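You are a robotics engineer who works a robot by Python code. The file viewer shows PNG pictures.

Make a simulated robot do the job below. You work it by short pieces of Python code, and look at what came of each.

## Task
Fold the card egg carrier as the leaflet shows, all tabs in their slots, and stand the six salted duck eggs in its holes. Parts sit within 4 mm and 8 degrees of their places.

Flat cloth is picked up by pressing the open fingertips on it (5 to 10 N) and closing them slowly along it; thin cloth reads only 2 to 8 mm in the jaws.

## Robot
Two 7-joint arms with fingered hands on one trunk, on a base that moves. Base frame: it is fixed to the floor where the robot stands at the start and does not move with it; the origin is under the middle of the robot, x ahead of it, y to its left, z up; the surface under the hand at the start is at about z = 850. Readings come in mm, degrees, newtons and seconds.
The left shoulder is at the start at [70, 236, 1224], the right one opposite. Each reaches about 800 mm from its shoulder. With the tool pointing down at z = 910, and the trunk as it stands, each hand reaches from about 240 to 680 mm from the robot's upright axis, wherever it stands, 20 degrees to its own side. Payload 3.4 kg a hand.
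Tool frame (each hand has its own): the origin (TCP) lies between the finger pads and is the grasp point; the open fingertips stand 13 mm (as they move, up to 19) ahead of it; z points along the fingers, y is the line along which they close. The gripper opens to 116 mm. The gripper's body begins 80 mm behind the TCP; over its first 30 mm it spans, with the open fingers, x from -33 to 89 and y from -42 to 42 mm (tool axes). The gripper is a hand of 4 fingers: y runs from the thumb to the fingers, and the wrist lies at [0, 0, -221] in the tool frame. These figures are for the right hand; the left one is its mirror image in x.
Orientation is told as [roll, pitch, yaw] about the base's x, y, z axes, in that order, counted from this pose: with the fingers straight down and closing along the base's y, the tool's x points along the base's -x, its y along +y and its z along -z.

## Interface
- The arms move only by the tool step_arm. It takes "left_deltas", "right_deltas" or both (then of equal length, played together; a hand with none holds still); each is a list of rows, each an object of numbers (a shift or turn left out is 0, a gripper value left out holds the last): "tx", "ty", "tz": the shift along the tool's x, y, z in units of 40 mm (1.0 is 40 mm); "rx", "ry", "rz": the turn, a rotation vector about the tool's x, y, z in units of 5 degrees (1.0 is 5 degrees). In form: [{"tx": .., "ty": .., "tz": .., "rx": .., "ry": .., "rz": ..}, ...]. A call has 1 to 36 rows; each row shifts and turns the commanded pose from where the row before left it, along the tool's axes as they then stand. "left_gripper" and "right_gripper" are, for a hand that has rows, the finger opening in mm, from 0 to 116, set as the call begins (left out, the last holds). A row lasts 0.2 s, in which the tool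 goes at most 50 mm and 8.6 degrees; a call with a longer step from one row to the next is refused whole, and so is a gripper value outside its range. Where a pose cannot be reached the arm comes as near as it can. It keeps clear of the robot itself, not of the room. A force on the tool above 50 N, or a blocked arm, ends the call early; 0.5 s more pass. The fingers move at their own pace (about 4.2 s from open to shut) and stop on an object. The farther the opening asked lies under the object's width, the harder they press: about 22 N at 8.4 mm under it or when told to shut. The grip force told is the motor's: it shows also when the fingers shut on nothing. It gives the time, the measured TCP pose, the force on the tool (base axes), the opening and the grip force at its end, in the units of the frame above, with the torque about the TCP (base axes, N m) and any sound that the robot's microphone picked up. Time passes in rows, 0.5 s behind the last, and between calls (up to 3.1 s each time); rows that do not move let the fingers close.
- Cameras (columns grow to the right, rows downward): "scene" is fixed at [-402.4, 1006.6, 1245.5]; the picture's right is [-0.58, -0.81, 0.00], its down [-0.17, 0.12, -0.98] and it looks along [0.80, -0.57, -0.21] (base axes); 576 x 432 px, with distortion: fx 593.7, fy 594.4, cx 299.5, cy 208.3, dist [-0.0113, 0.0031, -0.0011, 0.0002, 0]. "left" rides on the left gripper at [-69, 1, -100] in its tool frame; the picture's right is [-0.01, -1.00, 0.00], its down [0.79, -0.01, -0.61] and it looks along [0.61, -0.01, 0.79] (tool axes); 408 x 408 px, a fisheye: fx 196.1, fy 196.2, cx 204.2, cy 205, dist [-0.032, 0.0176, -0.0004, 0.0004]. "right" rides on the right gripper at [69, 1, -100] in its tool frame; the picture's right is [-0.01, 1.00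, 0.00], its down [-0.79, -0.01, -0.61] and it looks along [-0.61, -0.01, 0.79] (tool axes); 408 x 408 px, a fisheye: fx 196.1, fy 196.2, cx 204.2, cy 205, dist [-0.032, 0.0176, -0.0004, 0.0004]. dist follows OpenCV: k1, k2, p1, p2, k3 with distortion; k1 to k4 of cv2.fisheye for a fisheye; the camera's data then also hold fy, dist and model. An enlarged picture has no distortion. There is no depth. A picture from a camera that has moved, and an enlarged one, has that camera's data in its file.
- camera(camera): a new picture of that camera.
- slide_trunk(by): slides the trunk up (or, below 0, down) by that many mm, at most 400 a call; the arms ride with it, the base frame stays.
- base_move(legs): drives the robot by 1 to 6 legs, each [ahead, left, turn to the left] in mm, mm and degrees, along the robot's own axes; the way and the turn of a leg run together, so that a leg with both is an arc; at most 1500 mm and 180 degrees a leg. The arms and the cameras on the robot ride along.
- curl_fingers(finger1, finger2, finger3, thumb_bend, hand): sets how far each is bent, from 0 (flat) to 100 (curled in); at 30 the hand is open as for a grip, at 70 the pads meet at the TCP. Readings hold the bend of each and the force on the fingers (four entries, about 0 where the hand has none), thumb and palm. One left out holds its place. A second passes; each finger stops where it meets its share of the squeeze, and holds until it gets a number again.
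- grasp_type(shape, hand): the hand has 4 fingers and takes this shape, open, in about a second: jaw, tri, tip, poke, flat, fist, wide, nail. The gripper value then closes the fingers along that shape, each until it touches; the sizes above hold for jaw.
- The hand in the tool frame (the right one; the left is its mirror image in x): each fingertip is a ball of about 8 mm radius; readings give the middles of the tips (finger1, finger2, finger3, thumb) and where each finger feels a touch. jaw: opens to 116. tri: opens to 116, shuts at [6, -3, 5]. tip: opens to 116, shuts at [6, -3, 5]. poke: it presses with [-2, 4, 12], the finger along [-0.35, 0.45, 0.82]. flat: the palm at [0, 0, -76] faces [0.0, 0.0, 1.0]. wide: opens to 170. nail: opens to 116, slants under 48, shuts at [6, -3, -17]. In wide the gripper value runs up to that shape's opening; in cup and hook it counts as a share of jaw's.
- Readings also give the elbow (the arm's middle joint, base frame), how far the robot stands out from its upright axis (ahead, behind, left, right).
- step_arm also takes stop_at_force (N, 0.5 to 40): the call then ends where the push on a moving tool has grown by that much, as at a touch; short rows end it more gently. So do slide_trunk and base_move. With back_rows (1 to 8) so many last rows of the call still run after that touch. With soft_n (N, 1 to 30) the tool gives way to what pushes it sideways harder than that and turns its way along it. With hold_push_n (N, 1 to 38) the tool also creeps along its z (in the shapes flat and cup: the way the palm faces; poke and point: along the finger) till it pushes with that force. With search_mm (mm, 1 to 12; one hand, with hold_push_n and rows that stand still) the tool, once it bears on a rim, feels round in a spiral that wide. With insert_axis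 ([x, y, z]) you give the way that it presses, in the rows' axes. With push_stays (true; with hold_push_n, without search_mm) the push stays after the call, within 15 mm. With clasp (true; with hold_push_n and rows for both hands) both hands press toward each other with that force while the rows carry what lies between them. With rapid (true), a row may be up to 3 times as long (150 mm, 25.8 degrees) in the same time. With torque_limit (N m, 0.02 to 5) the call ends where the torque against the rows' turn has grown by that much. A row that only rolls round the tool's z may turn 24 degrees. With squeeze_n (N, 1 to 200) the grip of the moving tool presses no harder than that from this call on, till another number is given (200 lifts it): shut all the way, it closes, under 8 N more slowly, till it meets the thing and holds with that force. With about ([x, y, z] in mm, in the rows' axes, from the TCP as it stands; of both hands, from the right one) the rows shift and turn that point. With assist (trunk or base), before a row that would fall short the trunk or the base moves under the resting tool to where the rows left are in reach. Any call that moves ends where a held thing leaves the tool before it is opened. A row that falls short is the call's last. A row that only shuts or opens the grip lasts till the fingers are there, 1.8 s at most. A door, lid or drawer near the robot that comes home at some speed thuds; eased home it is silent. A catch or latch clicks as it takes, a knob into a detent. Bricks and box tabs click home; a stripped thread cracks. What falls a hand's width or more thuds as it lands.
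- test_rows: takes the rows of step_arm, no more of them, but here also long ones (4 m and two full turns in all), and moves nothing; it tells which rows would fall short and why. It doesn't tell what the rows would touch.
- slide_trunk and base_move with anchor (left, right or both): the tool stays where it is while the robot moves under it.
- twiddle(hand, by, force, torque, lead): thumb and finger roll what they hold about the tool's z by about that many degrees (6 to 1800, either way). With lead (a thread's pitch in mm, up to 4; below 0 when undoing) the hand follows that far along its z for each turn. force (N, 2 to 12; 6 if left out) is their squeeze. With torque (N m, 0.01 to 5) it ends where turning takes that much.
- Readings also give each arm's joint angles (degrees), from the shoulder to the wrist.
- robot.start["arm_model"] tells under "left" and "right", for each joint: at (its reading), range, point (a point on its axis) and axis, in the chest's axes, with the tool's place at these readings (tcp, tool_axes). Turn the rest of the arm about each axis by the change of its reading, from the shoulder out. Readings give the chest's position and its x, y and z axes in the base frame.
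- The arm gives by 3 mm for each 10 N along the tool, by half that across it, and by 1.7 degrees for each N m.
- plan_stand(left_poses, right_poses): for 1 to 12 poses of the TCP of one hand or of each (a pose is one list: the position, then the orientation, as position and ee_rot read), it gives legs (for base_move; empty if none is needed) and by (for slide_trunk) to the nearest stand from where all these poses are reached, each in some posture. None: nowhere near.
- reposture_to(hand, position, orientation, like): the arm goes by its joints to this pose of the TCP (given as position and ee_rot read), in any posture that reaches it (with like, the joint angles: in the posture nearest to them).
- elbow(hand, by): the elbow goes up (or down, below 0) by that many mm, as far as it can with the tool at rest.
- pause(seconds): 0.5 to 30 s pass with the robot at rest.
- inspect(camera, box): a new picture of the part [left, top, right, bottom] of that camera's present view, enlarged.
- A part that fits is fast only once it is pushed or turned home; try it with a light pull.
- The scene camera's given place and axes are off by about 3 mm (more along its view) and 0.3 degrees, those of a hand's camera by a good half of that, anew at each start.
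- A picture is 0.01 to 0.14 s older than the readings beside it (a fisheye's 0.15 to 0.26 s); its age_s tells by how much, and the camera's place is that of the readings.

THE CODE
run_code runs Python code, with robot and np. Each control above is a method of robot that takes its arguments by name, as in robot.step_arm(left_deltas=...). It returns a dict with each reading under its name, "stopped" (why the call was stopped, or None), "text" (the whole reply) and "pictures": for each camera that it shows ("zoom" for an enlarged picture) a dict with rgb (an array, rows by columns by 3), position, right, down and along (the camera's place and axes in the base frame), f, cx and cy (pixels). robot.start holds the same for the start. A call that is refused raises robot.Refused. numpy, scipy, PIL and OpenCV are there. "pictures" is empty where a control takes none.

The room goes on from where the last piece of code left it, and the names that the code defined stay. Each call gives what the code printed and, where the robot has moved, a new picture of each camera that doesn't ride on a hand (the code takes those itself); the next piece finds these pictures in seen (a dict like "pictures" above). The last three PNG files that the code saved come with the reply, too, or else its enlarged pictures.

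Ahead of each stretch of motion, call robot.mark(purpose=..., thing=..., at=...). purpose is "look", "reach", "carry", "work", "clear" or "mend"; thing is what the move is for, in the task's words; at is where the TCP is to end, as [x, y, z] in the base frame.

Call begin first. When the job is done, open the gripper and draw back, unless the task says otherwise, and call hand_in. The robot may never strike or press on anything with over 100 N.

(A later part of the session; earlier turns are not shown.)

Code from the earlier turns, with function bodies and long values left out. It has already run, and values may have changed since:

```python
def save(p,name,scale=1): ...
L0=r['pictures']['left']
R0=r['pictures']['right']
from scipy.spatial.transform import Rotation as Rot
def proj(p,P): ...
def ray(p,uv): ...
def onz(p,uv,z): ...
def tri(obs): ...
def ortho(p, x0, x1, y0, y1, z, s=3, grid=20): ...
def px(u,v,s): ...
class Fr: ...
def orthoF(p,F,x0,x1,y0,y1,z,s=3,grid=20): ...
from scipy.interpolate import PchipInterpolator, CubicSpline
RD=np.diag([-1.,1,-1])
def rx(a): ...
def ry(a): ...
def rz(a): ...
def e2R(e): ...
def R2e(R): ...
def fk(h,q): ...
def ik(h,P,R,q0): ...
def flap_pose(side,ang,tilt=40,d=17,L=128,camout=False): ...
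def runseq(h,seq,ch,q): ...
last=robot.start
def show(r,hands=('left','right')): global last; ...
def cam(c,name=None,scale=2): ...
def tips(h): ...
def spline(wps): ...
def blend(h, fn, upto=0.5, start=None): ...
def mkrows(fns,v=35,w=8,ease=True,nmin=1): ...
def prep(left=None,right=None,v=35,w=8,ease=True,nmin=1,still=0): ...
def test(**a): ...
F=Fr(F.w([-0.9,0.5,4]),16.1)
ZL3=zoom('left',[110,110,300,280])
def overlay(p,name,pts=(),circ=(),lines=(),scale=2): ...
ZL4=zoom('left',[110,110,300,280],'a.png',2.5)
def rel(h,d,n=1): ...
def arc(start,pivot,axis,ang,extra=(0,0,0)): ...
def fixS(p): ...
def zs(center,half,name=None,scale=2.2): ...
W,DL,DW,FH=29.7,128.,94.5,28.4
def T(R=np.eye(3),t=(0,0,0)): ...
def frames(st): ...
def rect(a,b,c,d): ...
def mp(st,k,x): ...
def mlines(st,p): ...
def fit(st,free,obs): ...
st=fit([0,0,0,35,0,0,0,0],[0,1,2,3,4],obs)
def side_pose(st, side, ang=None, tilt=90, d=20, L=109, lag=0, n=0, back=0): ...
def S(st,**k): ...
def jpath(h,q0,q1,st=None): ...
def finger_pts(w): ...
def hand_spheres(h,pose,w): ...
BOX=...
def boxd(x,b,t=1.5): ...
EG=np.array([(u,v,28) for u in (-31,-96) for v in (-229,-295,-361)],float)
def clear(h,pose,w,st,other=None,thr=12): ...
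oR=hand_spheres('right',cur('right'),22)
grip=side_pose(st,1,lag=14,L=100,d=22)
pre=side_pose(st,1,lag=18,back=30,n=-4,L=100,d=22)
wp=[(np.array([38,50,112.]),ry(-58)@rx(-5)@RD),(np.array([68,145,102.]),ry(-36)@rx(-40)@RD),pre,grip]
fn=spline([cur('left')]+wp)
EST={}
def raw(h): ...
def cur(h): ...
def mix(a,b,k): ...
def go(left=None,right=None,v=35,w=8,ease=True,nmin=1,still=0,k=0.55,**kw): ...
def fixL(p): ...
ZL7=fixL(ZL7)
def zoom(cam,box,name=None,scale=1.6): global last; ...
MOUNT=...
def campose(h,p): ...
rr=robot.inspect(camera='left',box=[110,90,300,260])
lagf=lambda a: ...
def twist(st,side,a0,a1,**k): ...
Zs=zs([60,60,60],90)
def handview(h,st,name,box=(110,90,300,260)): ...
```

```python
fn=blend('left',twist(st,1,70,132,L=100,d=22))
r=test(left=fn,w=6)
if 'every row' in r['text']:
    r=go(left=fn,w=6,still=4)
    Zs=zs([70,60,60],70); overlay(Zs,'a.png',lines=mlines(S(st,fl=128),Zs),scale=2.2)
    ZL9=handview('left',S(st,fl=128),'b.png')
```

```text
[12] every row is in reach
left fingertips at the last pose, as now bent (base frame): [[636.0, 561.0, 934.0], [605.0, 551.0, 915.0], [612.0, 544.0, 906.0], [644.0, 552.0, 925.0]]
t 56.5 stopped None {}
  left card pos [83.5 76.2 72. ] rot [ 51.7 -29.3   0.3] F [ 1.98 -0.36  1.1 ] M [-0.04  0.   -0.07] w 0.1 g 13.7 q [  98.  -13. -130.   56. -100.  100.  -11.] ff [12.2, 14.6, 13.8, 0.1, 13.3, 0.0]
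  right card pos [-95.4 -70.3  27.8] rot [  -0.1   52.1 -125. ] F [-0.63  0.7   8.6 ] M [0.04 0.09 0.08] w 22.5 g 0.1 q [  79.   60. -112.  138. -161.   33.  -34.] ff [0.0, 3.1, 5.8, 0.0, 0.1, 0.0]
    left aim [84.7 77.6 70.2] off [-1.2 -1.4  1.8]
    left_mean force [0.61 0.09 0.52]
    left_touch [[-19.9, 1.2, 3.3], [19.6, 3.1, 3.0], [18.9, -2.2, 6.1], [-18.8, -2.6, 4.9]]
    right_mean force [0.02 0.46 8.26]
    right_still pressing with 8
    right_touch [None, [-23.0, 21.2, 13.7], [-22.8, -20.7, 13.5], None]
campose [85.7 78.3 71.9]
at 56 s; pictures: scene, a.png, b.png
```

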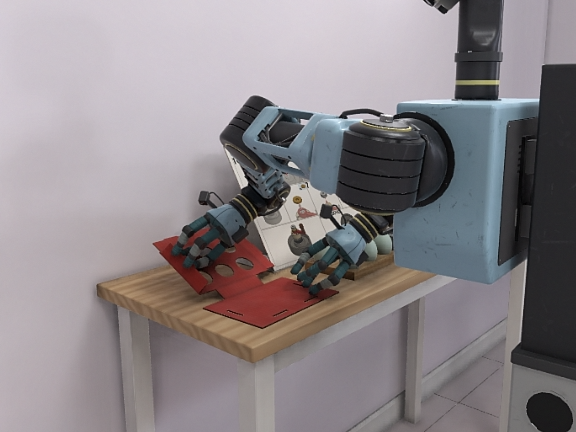

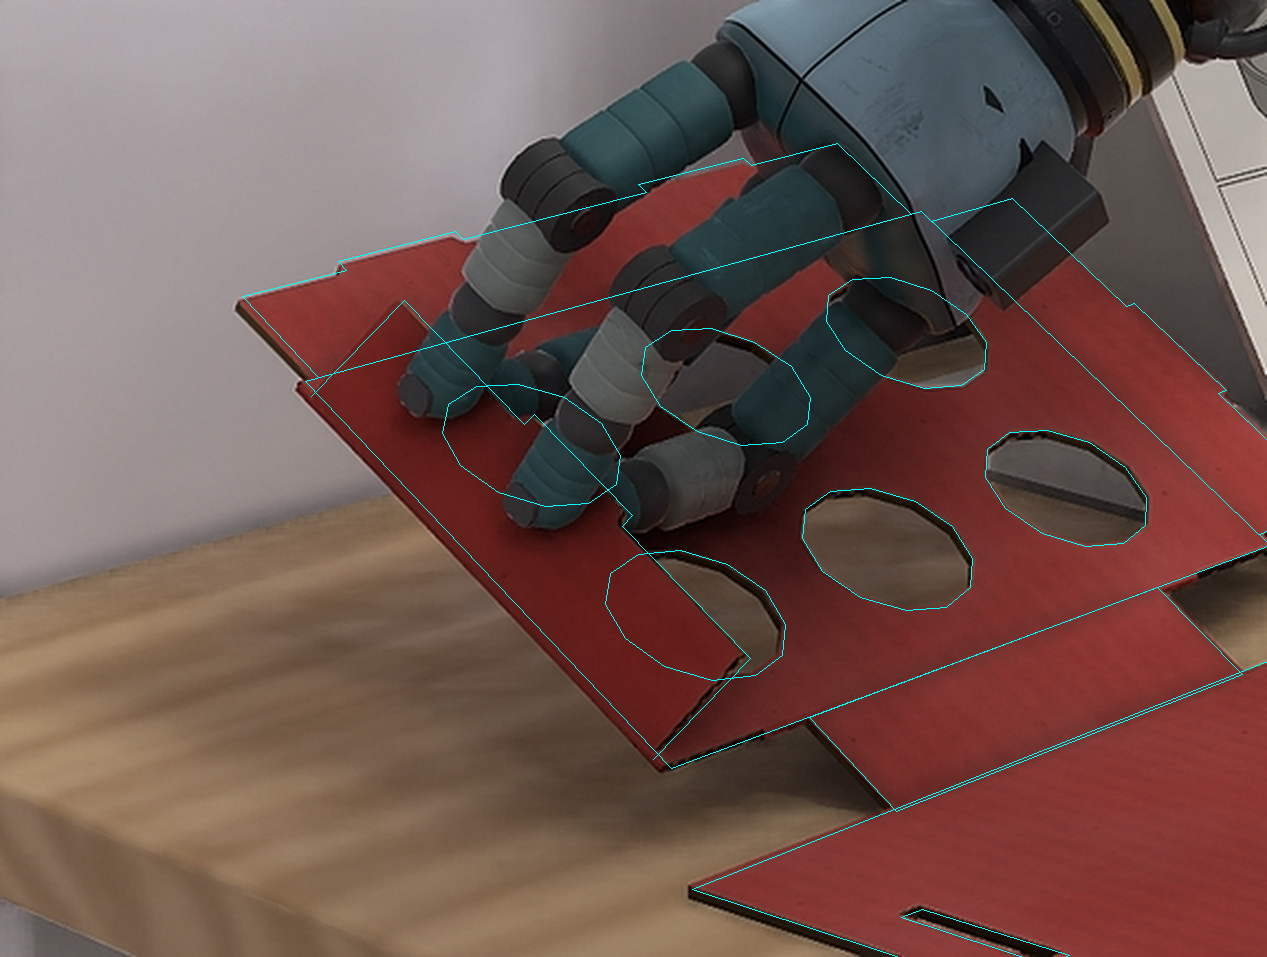

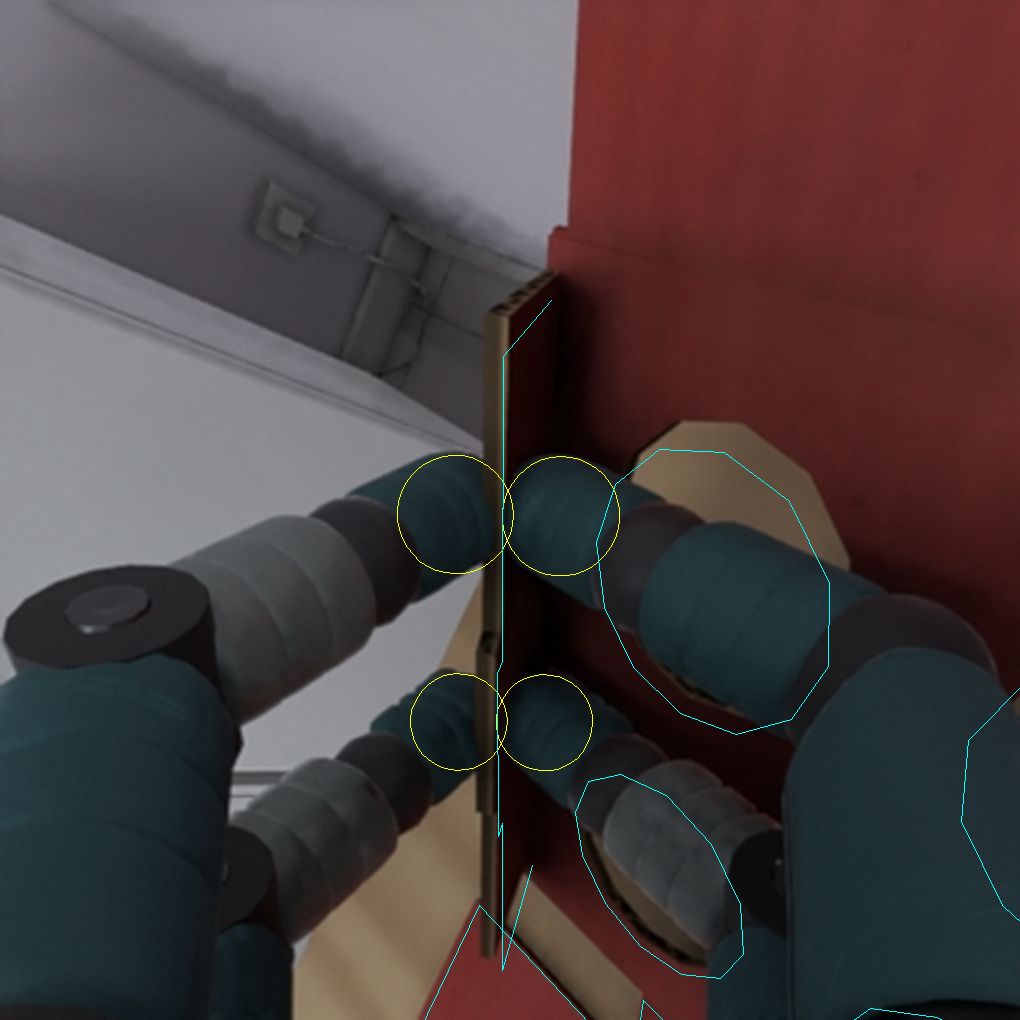

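```python
r=go(left=blend('left',twist(st,1,132,100,L=100,d=22)),w=6,still=0)
r=go(left=[cur('left')],still=3,left_gripper=26)
Zs=zs([70,60,60],70); overlay(Zs,'a.png',lines=mlines(S(st,fl=90),Zs),scale=2.2)
ZL9=handview('left',S(st,fl=90),'b.png')
```

```text
t 58.4 stopped None {}
  left card pos [81.6 91.6 76.4] rot [ 20.  -29.5   0.7] F [-1.62 -0.57 -1.2 ] M [-0.04  0.05 -0.04] w 0.1 g 14.0 q [ 110.   17. -121.   94. -106.   77.   -6.] ff [12.0, 14.5, 14.9, 0.1, 12.8, 0.0]
  right card pos [-95.1 -70.1  27.8] rot [   0.    52.1 -125. ] F [0.03 0.82 4.8 ] M [0.01 0.02 0.01] w 22.6 g 0.1 q [  79.   61. -112.  138. -160.   34.  -34.] ff [0.0, 1.7, 3.7, 0.1, 0.1, 0.0]
    left aim [81.3 90.3 76. ] off [0.3 1.4 0.4]
    left_touch [[-19.3, 0.6, 2.3], [18.9, 1.9, 2.6], [19.0, -2.0, 5.6], [-19.0, -1.9, 4.8]]
    right_still pressing with 8
    right_touch [None, [-24.2, 22.6, 13.8], [-22.9, -20.9, 13.8], None]
t 60.1 stopped None {}
  left card pos [80.7 92.  74.4] rot [ 20.1 -29.7   0.7] F [1.02 1.37 1.4 ] M [ 0.01 -0.   -0.06] w 25.2 g 0.1 q [ 110.   17. -121.   94. -106.   77.   -6.] ff [0.1, 0.6, 0.0, 0.0, 0.1, 0.1]
  right card pos [-95.9 -71.   27.8] rot [   0.2   52.1 -125. ] F [-0.14 -0.48  7.4 ] M [-0.09 -0.06  0.  ] w 22.6 g 0.1 q [  79.   61. -112.  139. -161.   34.  -34.] ff [0.1, 4.7, 2.8, 0.0, 0.1, 0.0]
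    left aim [81.5 91.  76.2] off [-0.8  1.  -1.8]
    left_mean force [-0.37  0.08 -0.1 ]
    left_touch [None, [19.0, 15.9, 1.2], None, None]
    right_mean force [ 0.21 -0.37  7.97]
    right_still pressing with 8
    right_touch [None, [-22.8, 22.9, 13.4], [-22.7, -21.6, 14.4], None]
campose [82.9 92.1 75.9]
at 60 s; pictures: scene, a.png, b.png
```

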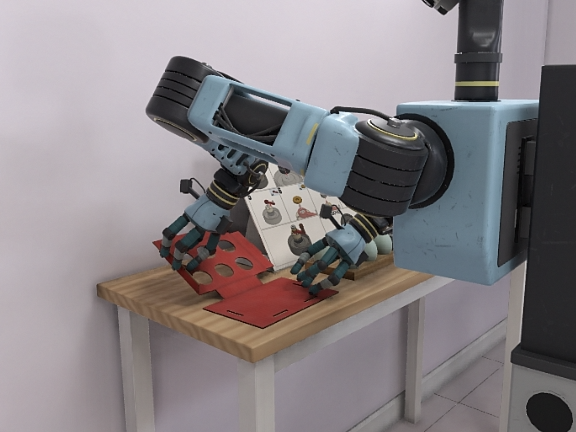

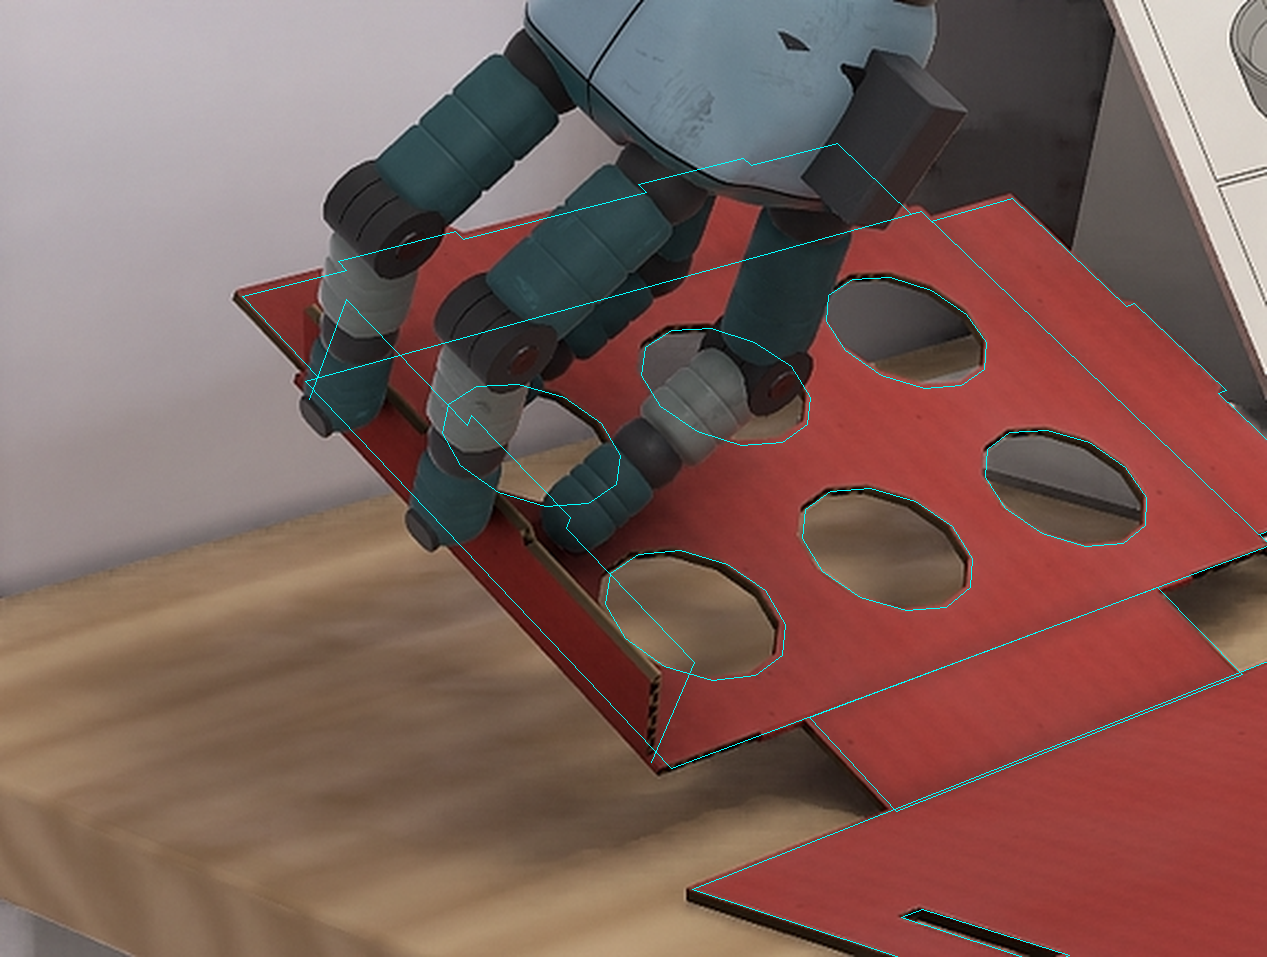

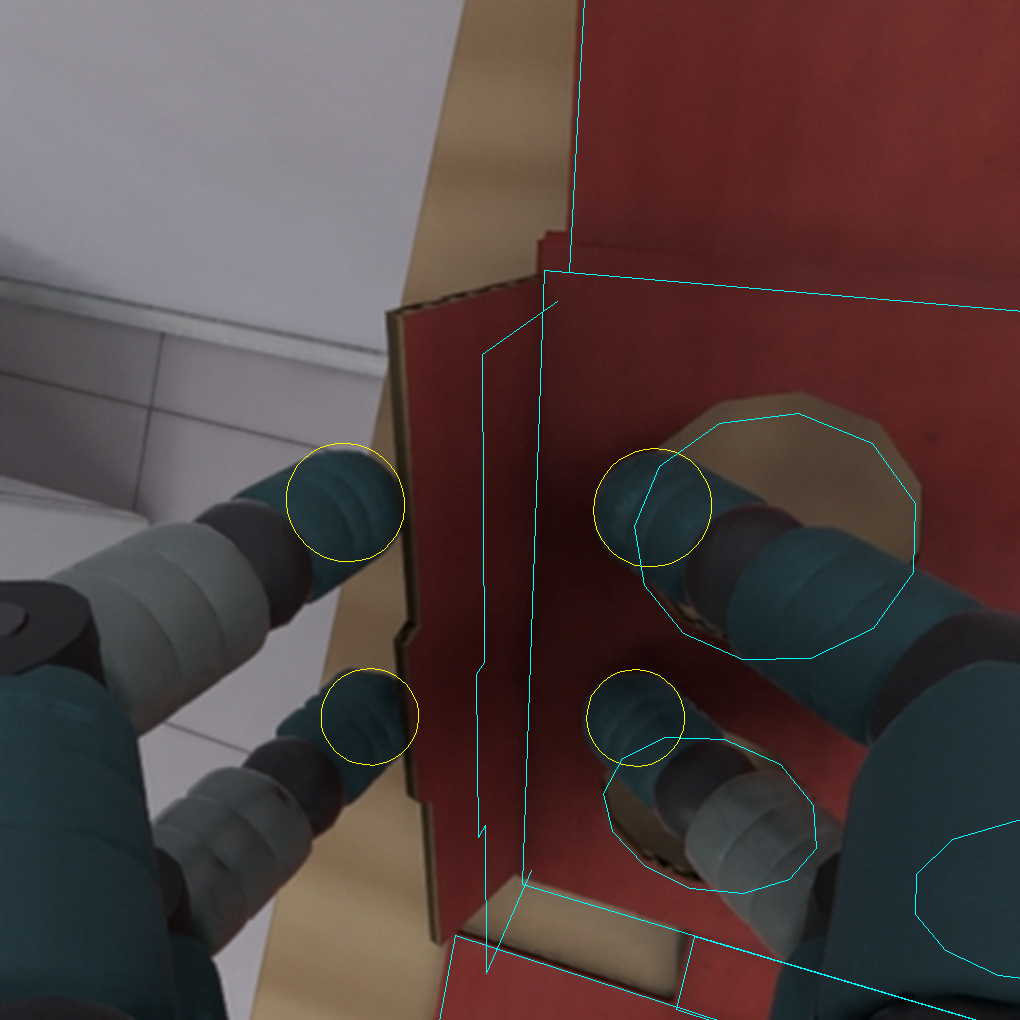

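```python
for i in range(5):
    r=robot.pause(seconds=[0.5,0.5,4,0.5,0.5][i]); last=r
    print(r['time_s'],r['left_finger forces'],(np.array(r['left_mean force'])@F.R).round(2),(np.array(r['left_moment'])@F.R).round(3),r.get('left_touch'))
Zs2=zs([70,60,60],70)
obs=[(Zs,'ft',(FH,91,1.5),px(238,289,2.2)),(Zs,'fl',(4,FH,-1.5),px(651,679,2.2)),(Zs,'fl',(124,FH,-1.5),px(304,313,2.2)),(Zs,'fl',(4,0,-1.5),px(650,757,2.2)),(Zs,'deck',(0,55,1.5),px(807,719,2.2)),(Zs,'fr',(124,-FH,1.5),px(1010,195,2.2)),(Zs,'base',(0,112.5,1.5),px(687,889,2.2))]
st2=fit(S(st,fl=70),[1,3,4,5],obs)
print(np.abs(Zs2['rgb'].astype(float)-Zs['rgb']).mean())
overlay(Zs2,'a.png',lines=mlines(st2,Zs2),scale=2.2)
```

```text
60.6 [0.1, 0.7, 0.0, 0.0, 0.0, 0.0] [-0.12  0.44  0.13] [ 0.04 -0.04  0.02] [None, [19.1, 15.4, 0.3], None, None]
61.2 [0.0, 0.7, 0.1, 0.1, 0.0, 0.0] [-0.22  1.24  0.33] [0.03 0.   0.01] [None, [18.7, 14.9, 0.1], None, None]
65.2 [0.1, 0.4, 0.0, 0.0, 0.0, 0.0] [-0.08  0.64  0.3 ] [ 0.   -0.02  0.  ] [None, [18.7, 14.5, -0.3], None, None]
65.7 [0.1, 0.4, 0.1, 0.0, 0.0, 0.1] [0.02 0.18 0.32] [-0.02  0.01 -0.02] [None, [19.3, 15.1, -0.3], None, None]
66.2 [0.1, 0.4, 0.1, 0.1, 0.1, 0.1] [0.06 0.47 0.3 ] [ 0.    0.   -0.04] [None, [18.8, 15.4, 0.2], None, None]
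fit [-1.1  1.6  0.6 34.1 -4.3 69.2  0.   0. ] res mm [ 0.3  0.5  0.2  0.3 -0.1 -0.1 -0.4  0.9 -0.1 -1.2  0.3 -0.2 -0.1  0.6]
1.606050446998723
at 66 s; pictures: scene, a.png
```

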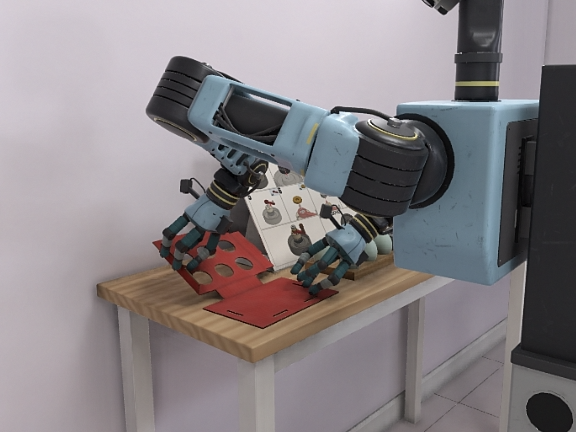

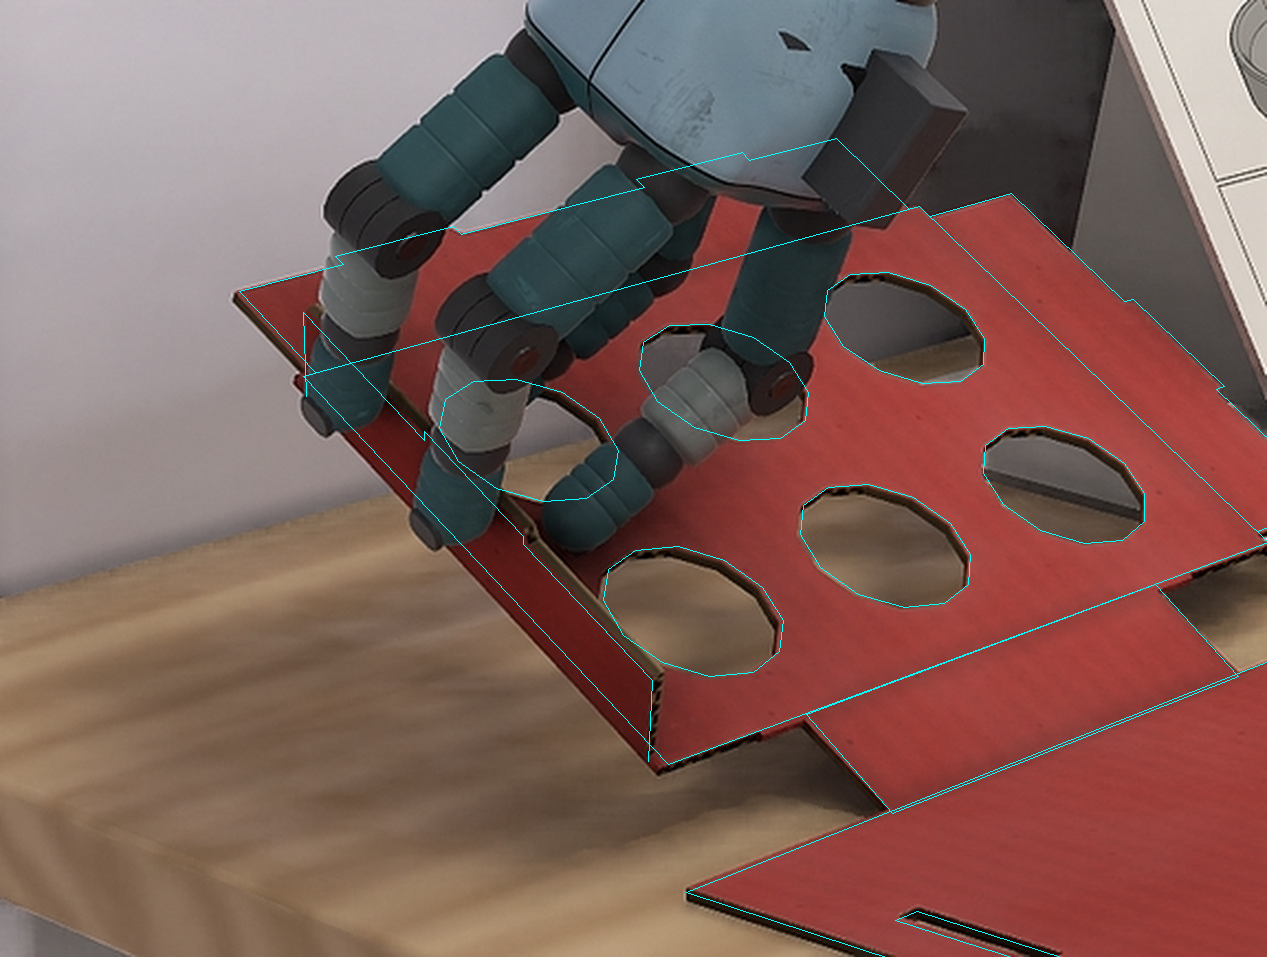

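```python
for s_ in (4,0.5,4,0.5):
    r=robot.pause(seconds=s_); last=r
    print(r['time_s'],r['left_finger forces'],(np.array(r['left_mean force'])@F.R).round(2),r.get('left_touch'),r['left_fingertips'])
Zs2=zs([70,60,60],70)
overlay(Zs2,'a.png',lines=mlines(st2,Zs2),scale=2.2)
```

```text
70.2 [0.0, 0.2, 0.0, 0.1, 0.0, 0.1] [0.   0.29 0.09] None [[-18.9, 21.4, 4.5], [18.7, 20.9, 4.1], [18.1, -21.7, 5.1], [-19.2, -20.0, 5.4]]
70.8 [0.1, 0.3, 0.0, 0.0, 0.0, 0.1] [ 0.32  0.49 -0.14] None [[-18.9, 21.4, 4.5], [18.7, 20.9, 4.1], [18.1, -21.7, 5.1], [-19.2, -20.0, 5.4]]
74.8 [0.0, 0.4, 0.1, 0.0, 0.0, 0.0] [-0.04  0.25 -0.16] [None, [19.5, 15.0, 0.2], None, None] [[-18.9, 21.4, 4.5], [18.7, 20.9, 4.1], [18.1, -21.7, 5.1], [-19.2, -20.0, 5.4]]
75.3 [0.0, 0.4, 0.0, 0.0, 0.0, 0.0] [0.19 0.41 0.07] [None, [19.5, 15.9, 0.6], None, None] [[-18.9, 21.4, 4.5], [18.9, 21.2, 5.4], [18.1, -21.7, 5.1], [-19.2, -20.0, 5.4]]
at 75 s; pictures: scene, a.png
```

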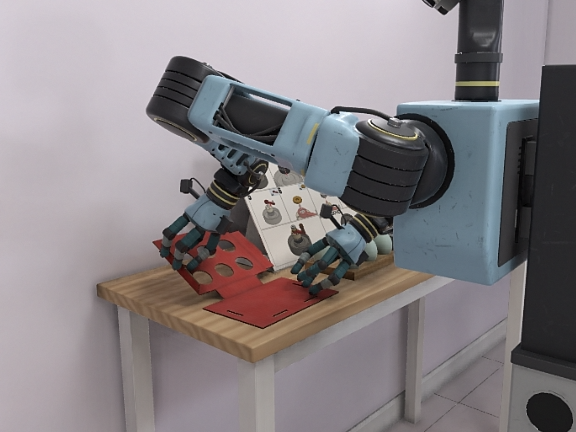

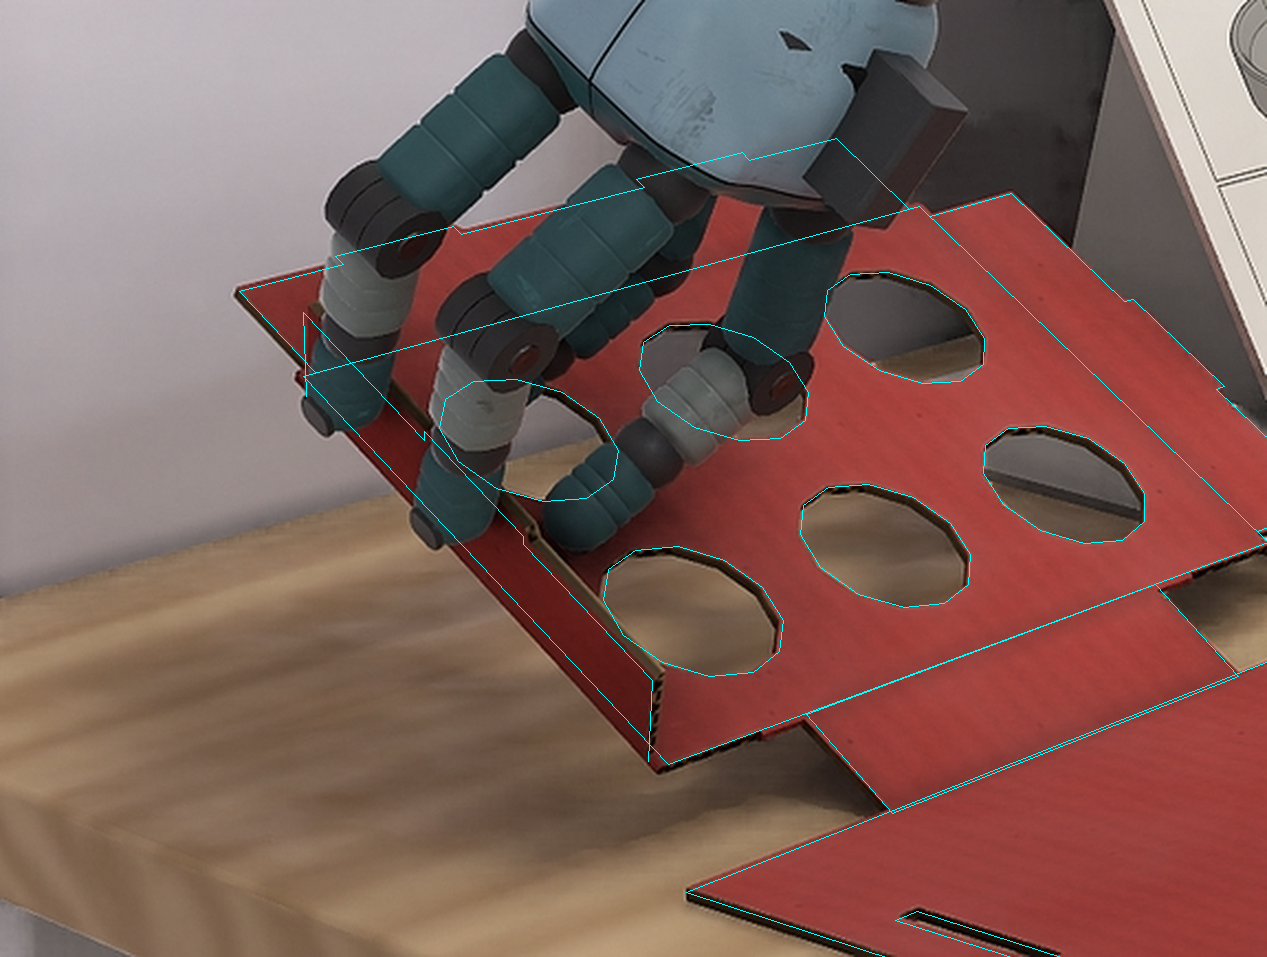

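```python
st=S(st,dv=1.0,h1=32,h2=-2.2,fl=70)
FLAP={'fl':(np.array([0,DW,0.]),np.array([0,1,0.]),np.array([1,0,0.])),'fr':(np.array([0,-DW,0.]),np.array([0,-1,0.]),np.array([1,0,0.])),'ft':(np.array([DL,0,0.]),np.array([1,0,0.]),np.array([0,1,0.]))}
def sweep_pose(st,k,phi,d,at,hang,lean,w,yaw,tipx,nn=9.5):
    # outer ball on flap k at angle phi, distance d, place 'at' along the crease; hang = hand angle, lean = tilt along the crease
    c,o,a=FLAP[k]; n=np.array([0,0,1.]); M=frames(st)['deck']; f=np.radians(phi)
    ball=c+a*at+o*(d*np.cos(f)+nn*np.sin(f))+n*(d*np.sin(f)-nn*np.cos(f))
    ax=np.cross(o,n)
    R=Rot.from_rotvec(ax*np.radians(hang-90)).as_matrix()@Rot.from_rotvec(np.cross(n,a)*np.radians(lean)).as_matrix()@rz(yaw)@RD
    sy=np.sign(R[:,1]@o)
    P=ball-R@np.array([tipx,sy*(w/2+8),5.])
    return M[:3,:3]@P+M[:3,3],M[:3,:3]@R
A0=sweep_pose(st,'fl',70,27,63,110,0,25.5,0,19); print(A0[0],cur('left')[0])
def fnA(s):
    h=32*(1-max(0,(s-.08)/.92))+1.0*s
    return sweep_pose(S(st,h1=h,h2=-2.2*(1-s)),'fl',70-20*s,27-s,64,110-16*s,-12*s,25.5,0,19)
fnA=blend('left',fnA,.3)
for s in np.linspace(0,1,6): print(fnA(s)[0].round(1),clear('left',fnA(s),25.5,S(st,h1=0,h2=0,fl=50),oR))
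robot.mark(purpose='work',thing='card egg carrier (crease the left flap flat)',at=F.w(sweep_pose(S(st,h1=0,h2=0),'fl',178,20,64,86,-12,25.5,0,19)[0]).tolist())
r=test(left=fnA,v=12,w=5)
if 'every row' in r['text']:
    r=go(left=fnA,v=12,w=5,still=2)
    sx=S(st,h1=2,h2=0,fl=60)
    Zs=zs([80,70,20],60); overlay(Zs,'a.png',lines=mlines(sx,Zs),scale=2.2)
    ZL9=handview('left',sx,'b.png')
```

```text
[84.56 93.31 72.11] [81.04 91.56 75.21]
[81.  91.6 75.2] {}
[88.1 93.9 68. ] {}
[96.2 95.6 56.7] {}
[101.7  96.8  45.6] {'fl': ('f20', 6.7)}
[106.   98.1  33.8] {'fl': ('f20', -3.4)}
[108.8  99.3  21.6] {'deck': ('f30', 3.0), 'fl': ('f10', -5.7), 'table': ('f30', 6.0)}
[8] every row is in reach
left fingertips at the last pose, as now bent (base frame): [[655.0, 601.0, 874.0], [619.0, 591.0, 865.0], [631.0, 551.0, 862.0], [667.0, 562.0, 871.0]]
t 77.5 stopped None {}
  left card pos [110.   99.8  21.3] rot [  4.2 -12.9  -0.4] F [1.26 0.05 1.7 ] M [-0.04 -0.01  0.01] w 25.4 g 0.0 q [  98.   22. -114.   75.  -90.   67.  -37.] ff [0.0, 0.0, 1.9, 0.0, 0.0, 0.0]
  right card pos [-96.7 -69.5  27.8] rot [   0.    52.  -125.1] F [-1.02 -0.64  7.5 ] M [-0.02  0.04  0.01] w 22.9 g 0.0 q [  79.   61. -112.  139. -160.   33.  -34.] ff [0.0, 3.2, 4.8, 0.1, 0.0, 0.1]
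    left aim [108.8  99.3  21.6] off [ 1.2  0.5 -0.3]
    left_mean force [ 0.45 -0.46  1.28]
    left_touch [None, None, [22.5, -21.5, 14.2], None]
    right_mean force [-0.19 -1.16  8.23]
    right_still pressing with 8
    right_touch [None, [-23.3, 22.0, 14.0], [-22.8, -23.0, 14.6], None]
campose [110.1 101.6  22.4]
at 78 s; pictures: scene, a.png, b.png
```

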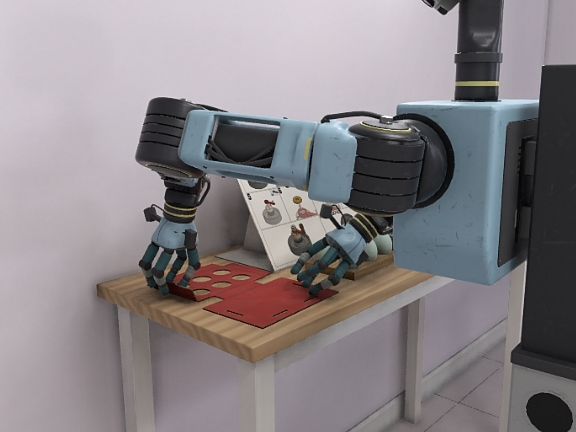

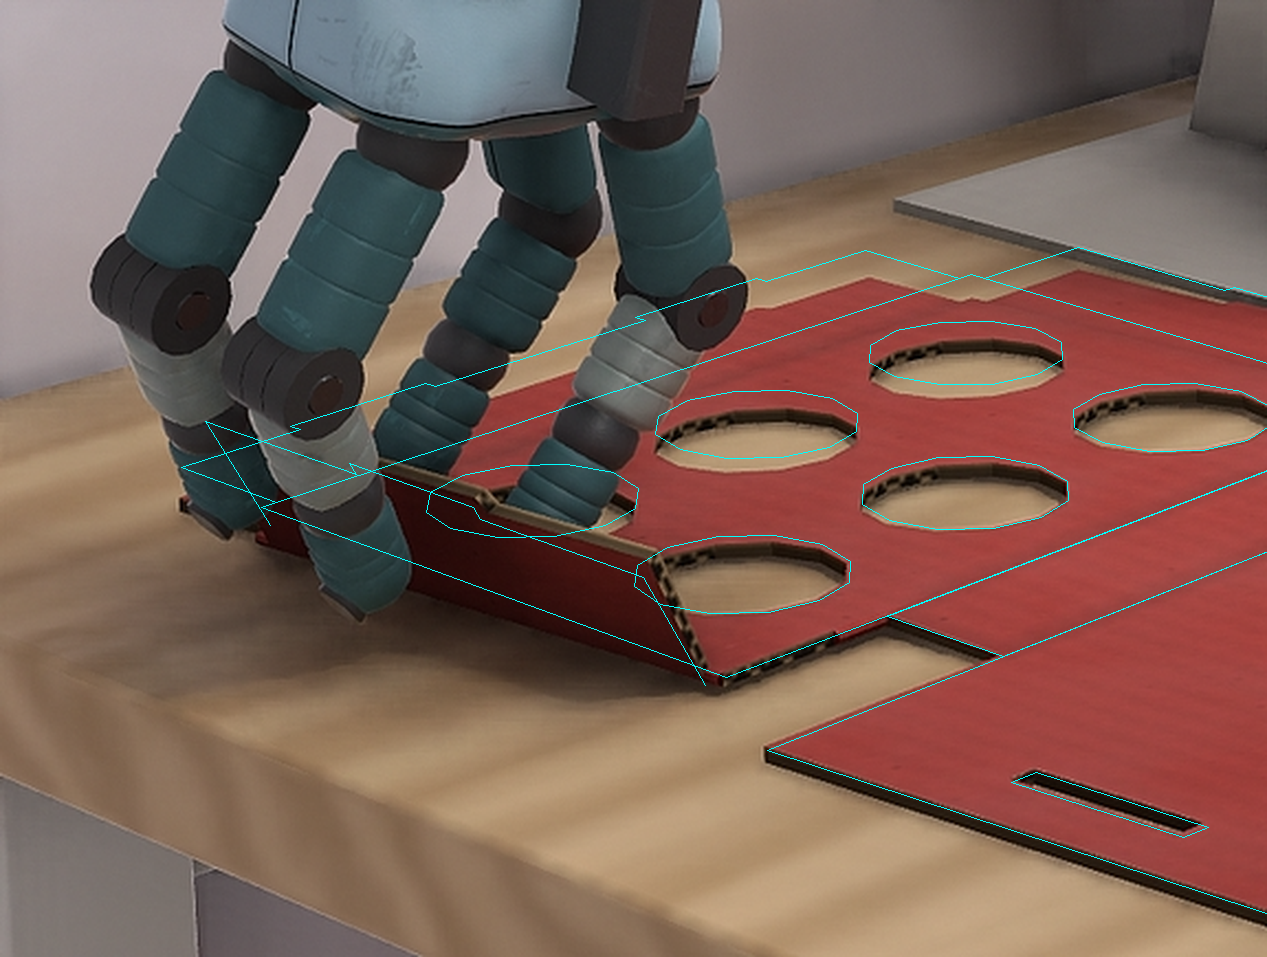

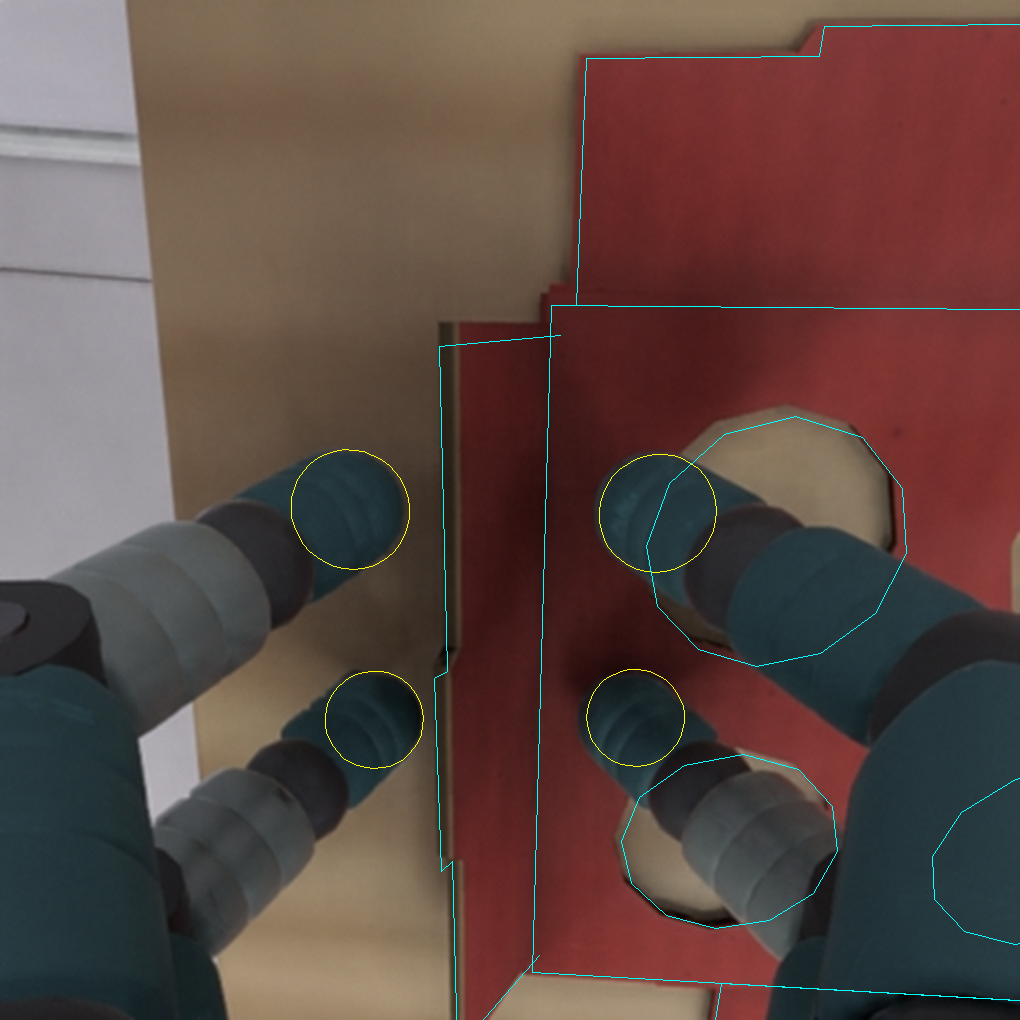

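```python
obs=[(Zs,'fl',(4,FH,-1.5),px(650,564,2.2)),(Zs,'fl',(4,FH,1.5),px(663,555,2.2)),(Zs,'fl',(4,0,-1.5),px(702,681,2.2)),(Zs,'deck',(0,55,1.5),px(890,618,2.2)),(Zs,'fr',(124,-FH,1.5),px(1081,271,2.2)),(Zs,'base',(0,112.5,1.5),px(764,749,2.2)),(Zs,'ft',(FH,-91,1.5),px(868,278,2.2))]
st3=fit(sx,[0,1,3,4,5],obs)
sflat=S(st,h1=0.5,h2=0,dv=1.3)
ph=[50,70,100,135,160]
fnB=blend('left',lambda s:(lambda f:sweep_pose(sflat,'fl',f,np.interp(f,ph,[26,24,22,21,21]),64,float(PchipInterpolator(ph,[94,95.5,99,95,86])(f)),-12,25.5,0,19,np.interp(f,ph,[9.5,9.5,9.5,10,11])))(50+110*s),.3)
r=go(left=fnB,v=8,w=4,still=2)
P,R=cur('left')
Zs=zs([80,70,20],60,'b.png')
r=go(left=[cur('left')],still=4,hold_push_n=10,insert_axis=(R.T@[0,0,-1.]).tolist())
Zs=zs([80,70,20],60); overlay(Zs,'a.png',lines=mlines(S(sflat,h1=0,fl=178),Zs),scale=2.2)
```

```text
fit [-0.9  0.8  0.6  2.1 -2.5 65.7  0.   0. ] res mm [ 0.1  0.1 -0.2 -0.2  0.7  0.7 -0.5 -0.5 -0.6 -0.2  0.7  0.1 -0.3  0.1]
t 80.3 stopped None {}
  left card pos [110.7  61.2  28.8] rot [ -4.1 -12.4   1.3] F [2.57 4.57 0.9 ] M [ 0.09  0.02 -0.13] w 25.2 g 0.1 q [  96.   22. -110.   74.  -87.   64.  -37.] ff [0.0, 4.4, 0.0, 0.1, 0.1, 0.0]
  right card pos [-95.7 -69.4  26.8] rot [   0.3   51.8 -125. ] F [-0.18 -1.72  7.3 ] M [-0.09  0.04 -0.04] w 22.3 g 0.0 q [  79.   61. -112.  139. -160.   34.  -34.] ff [0.1, 5.0, 2.9, 0.0, 0.0, 0.1]
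    left aim [109.3  60.8  27.3] off [1.4 0.3 1.5]
    left_mean force [2.27 4.36 0.99]
    left_touch [None, [20.3, 16.8, 7.9], None, None]
    right_mean force [-1.14 -2.04  8.01]
    right_still pressing with 8
    right_touch [None, [-22.6, 20.6, 13.9], [-23.0, -21.6, 13.9], None]
t 81.9 stopped None {}
  left card pos [110.   62.2  22. ] rot [ -4.  -12.4   1.3] F [3.29 3.11 8.4 ] M [ 0.14  0.14 -0.09] w 24.7 g 0.0 q [  96.   22. -110.   74.  -87.   63.  -37.] ff [0.0, 7.7, 0.0, 0.0, 0.0, 0.0]
  right card pos [-97.5 -69.7  28.7] rot [   0.1   51.9 -125.1] F [-1.53 -1.33  6.6 ] M [-0.09  0.01 -0.02] w 21.9 g 0.1 q [  79.   61. -112.  139. -160.   34.  -34.] ff [0.0, 4.7, 2.8, 0.0, 0.0, 0.0]
    left aim [110.1  61.   28.1] off [-0.1  1.2 -6.1]
    left_mean force [2.93 4.35 4.21]
    left_touch [None, [19.8, 15.4, 9.7], None, None]
    right_mean force [-1.8  -1.81  7.5 ]
    right_still pressing with 8
    right_touch [None, [-22.6, 20.4, 14.0], [-22.9, -21.6, 13.8], None]
at 82 s; pictures: scene, b.png, a.png
```

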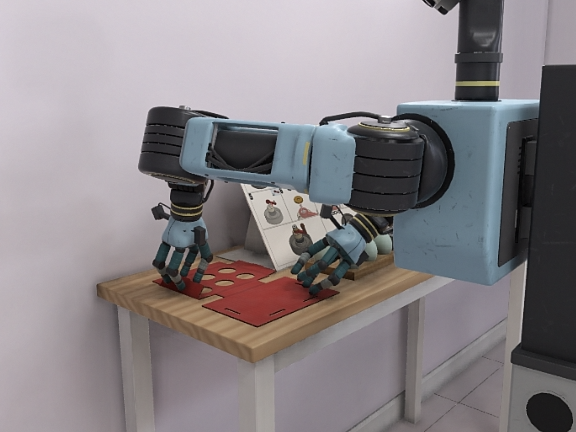

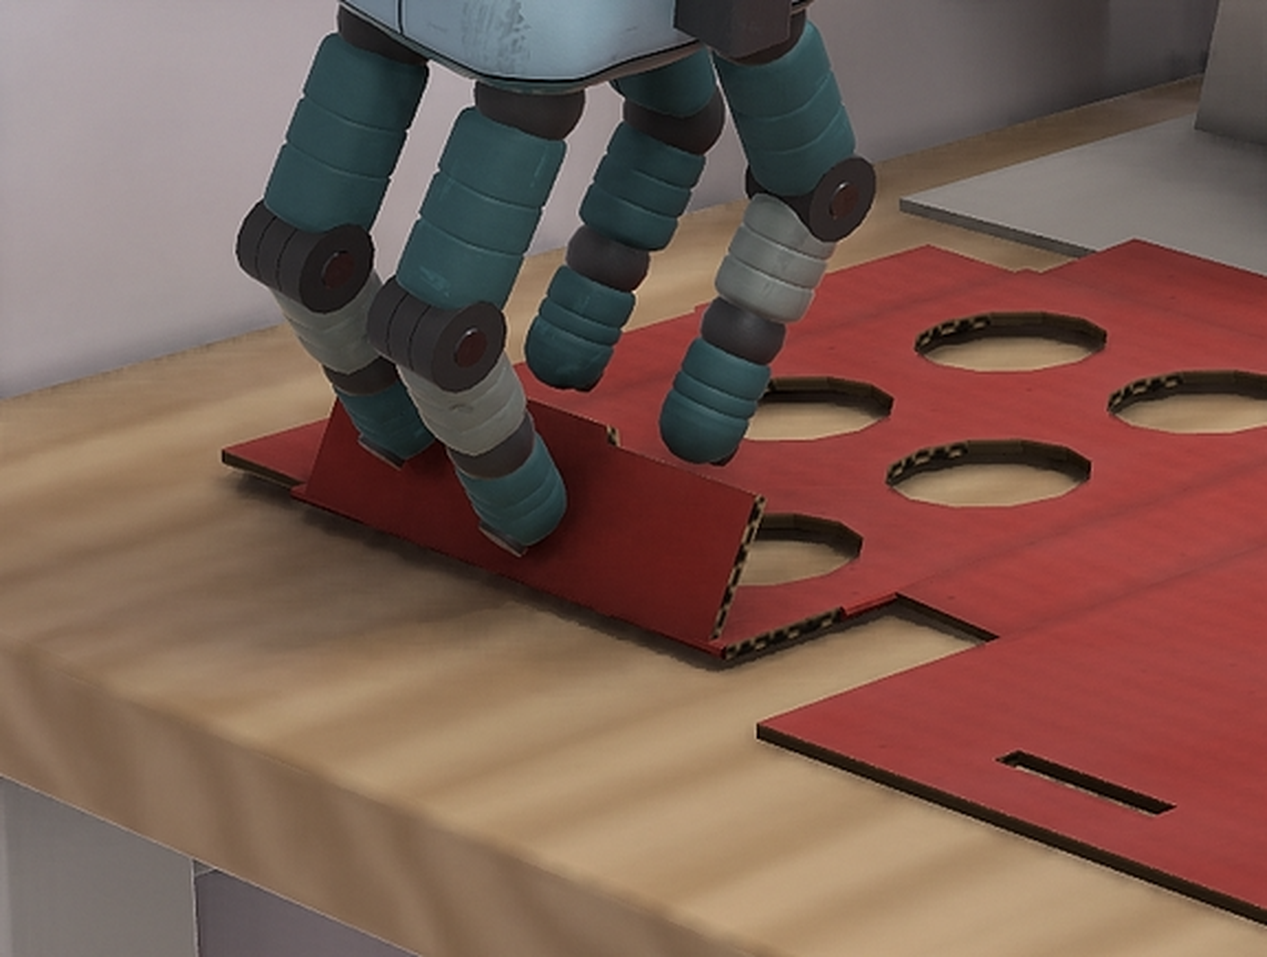

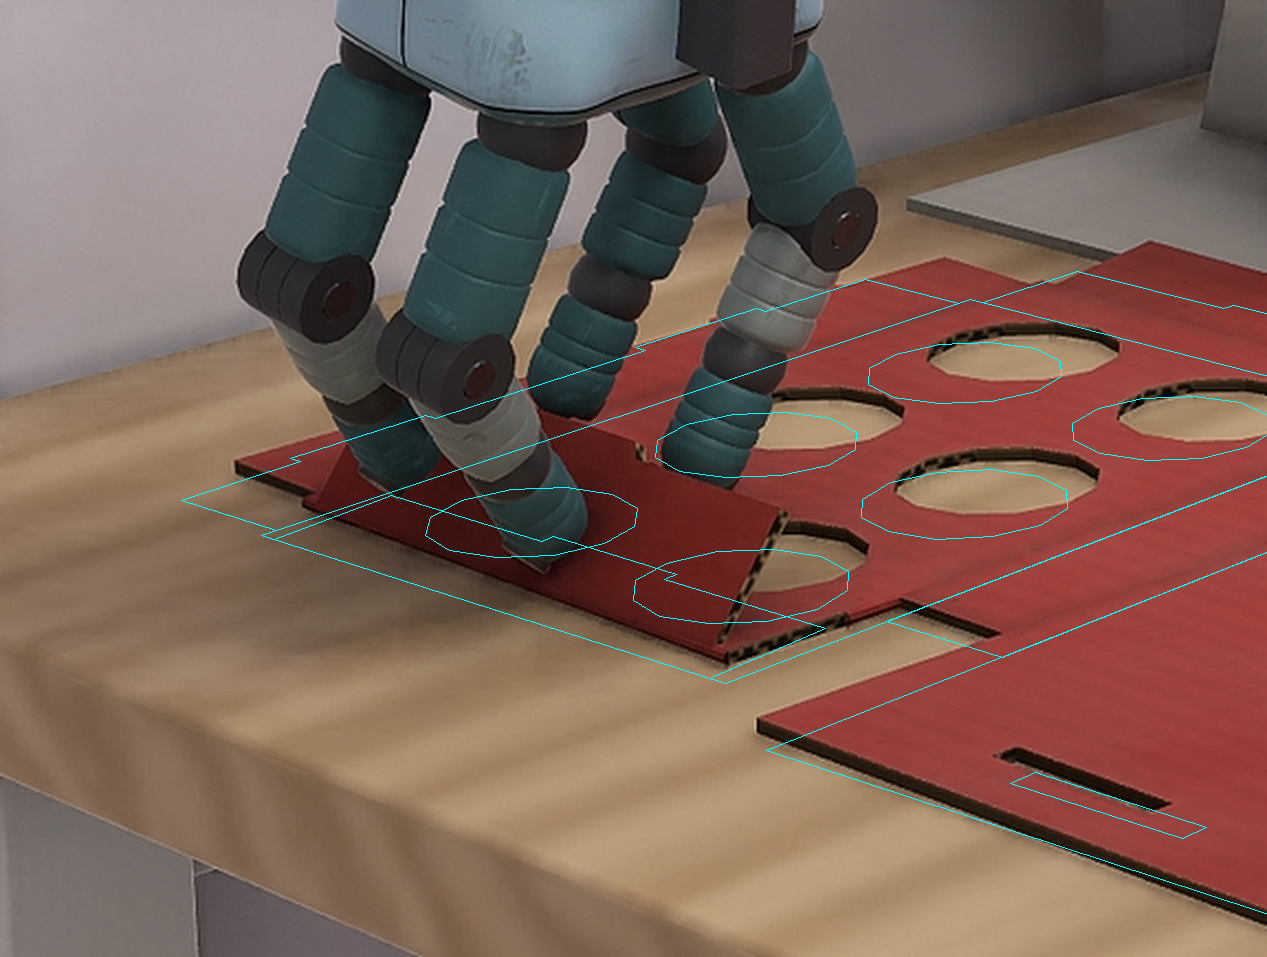

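```python
Zw2=zs([0,-20,10],110,'b.png')
obs=[(Zs,'fl',(4,FH,-1.5),px(779,510,2.2)),(Zs,'fl',(4,0,-1.5),px(716,640,2.2)),(Zs,'deck',(0,55,1.5),px(903,599,2.2)),(Zs,'base',(0,112.5,1.5),px(756,718,2.2)),(Zs,'ft',(FH,-91,1.5),px(945,257,2.2)),(Zs,'ft',(FH,91,1.5),px(235,462,2.2)),(Zs,'base',(-84,91.5,1.5),px(1171,804,2.2))]
st=fit(S(sflat,h1=0,fl=125),[0,1,2,5],obs)
overlay(Zw2,'a.png',lines=mlines(st,Zw2),scale=2.2)
M=frames(st)['fl']; print((tips('left')-M[:3,3])@M[:3,:3])
```

```text
fit [  4.   -8.2  -3.3   0.    0.  127.    0.    0. ] res mm [ 0.4 -0.5 -0.9  1.9 -0.8 -0.9  0.3 -0.  -0.3 -0.   0.8 -0.6  0.4  0.1]
[[ 89.94  14.62 -16.69]
 [ 53.19  12.96  -7.27]
 [ 56.89  37.75  23.31]
 [ 92.48  41.62  15.65]]
at 82 s; pictures: b.png, a.png
```

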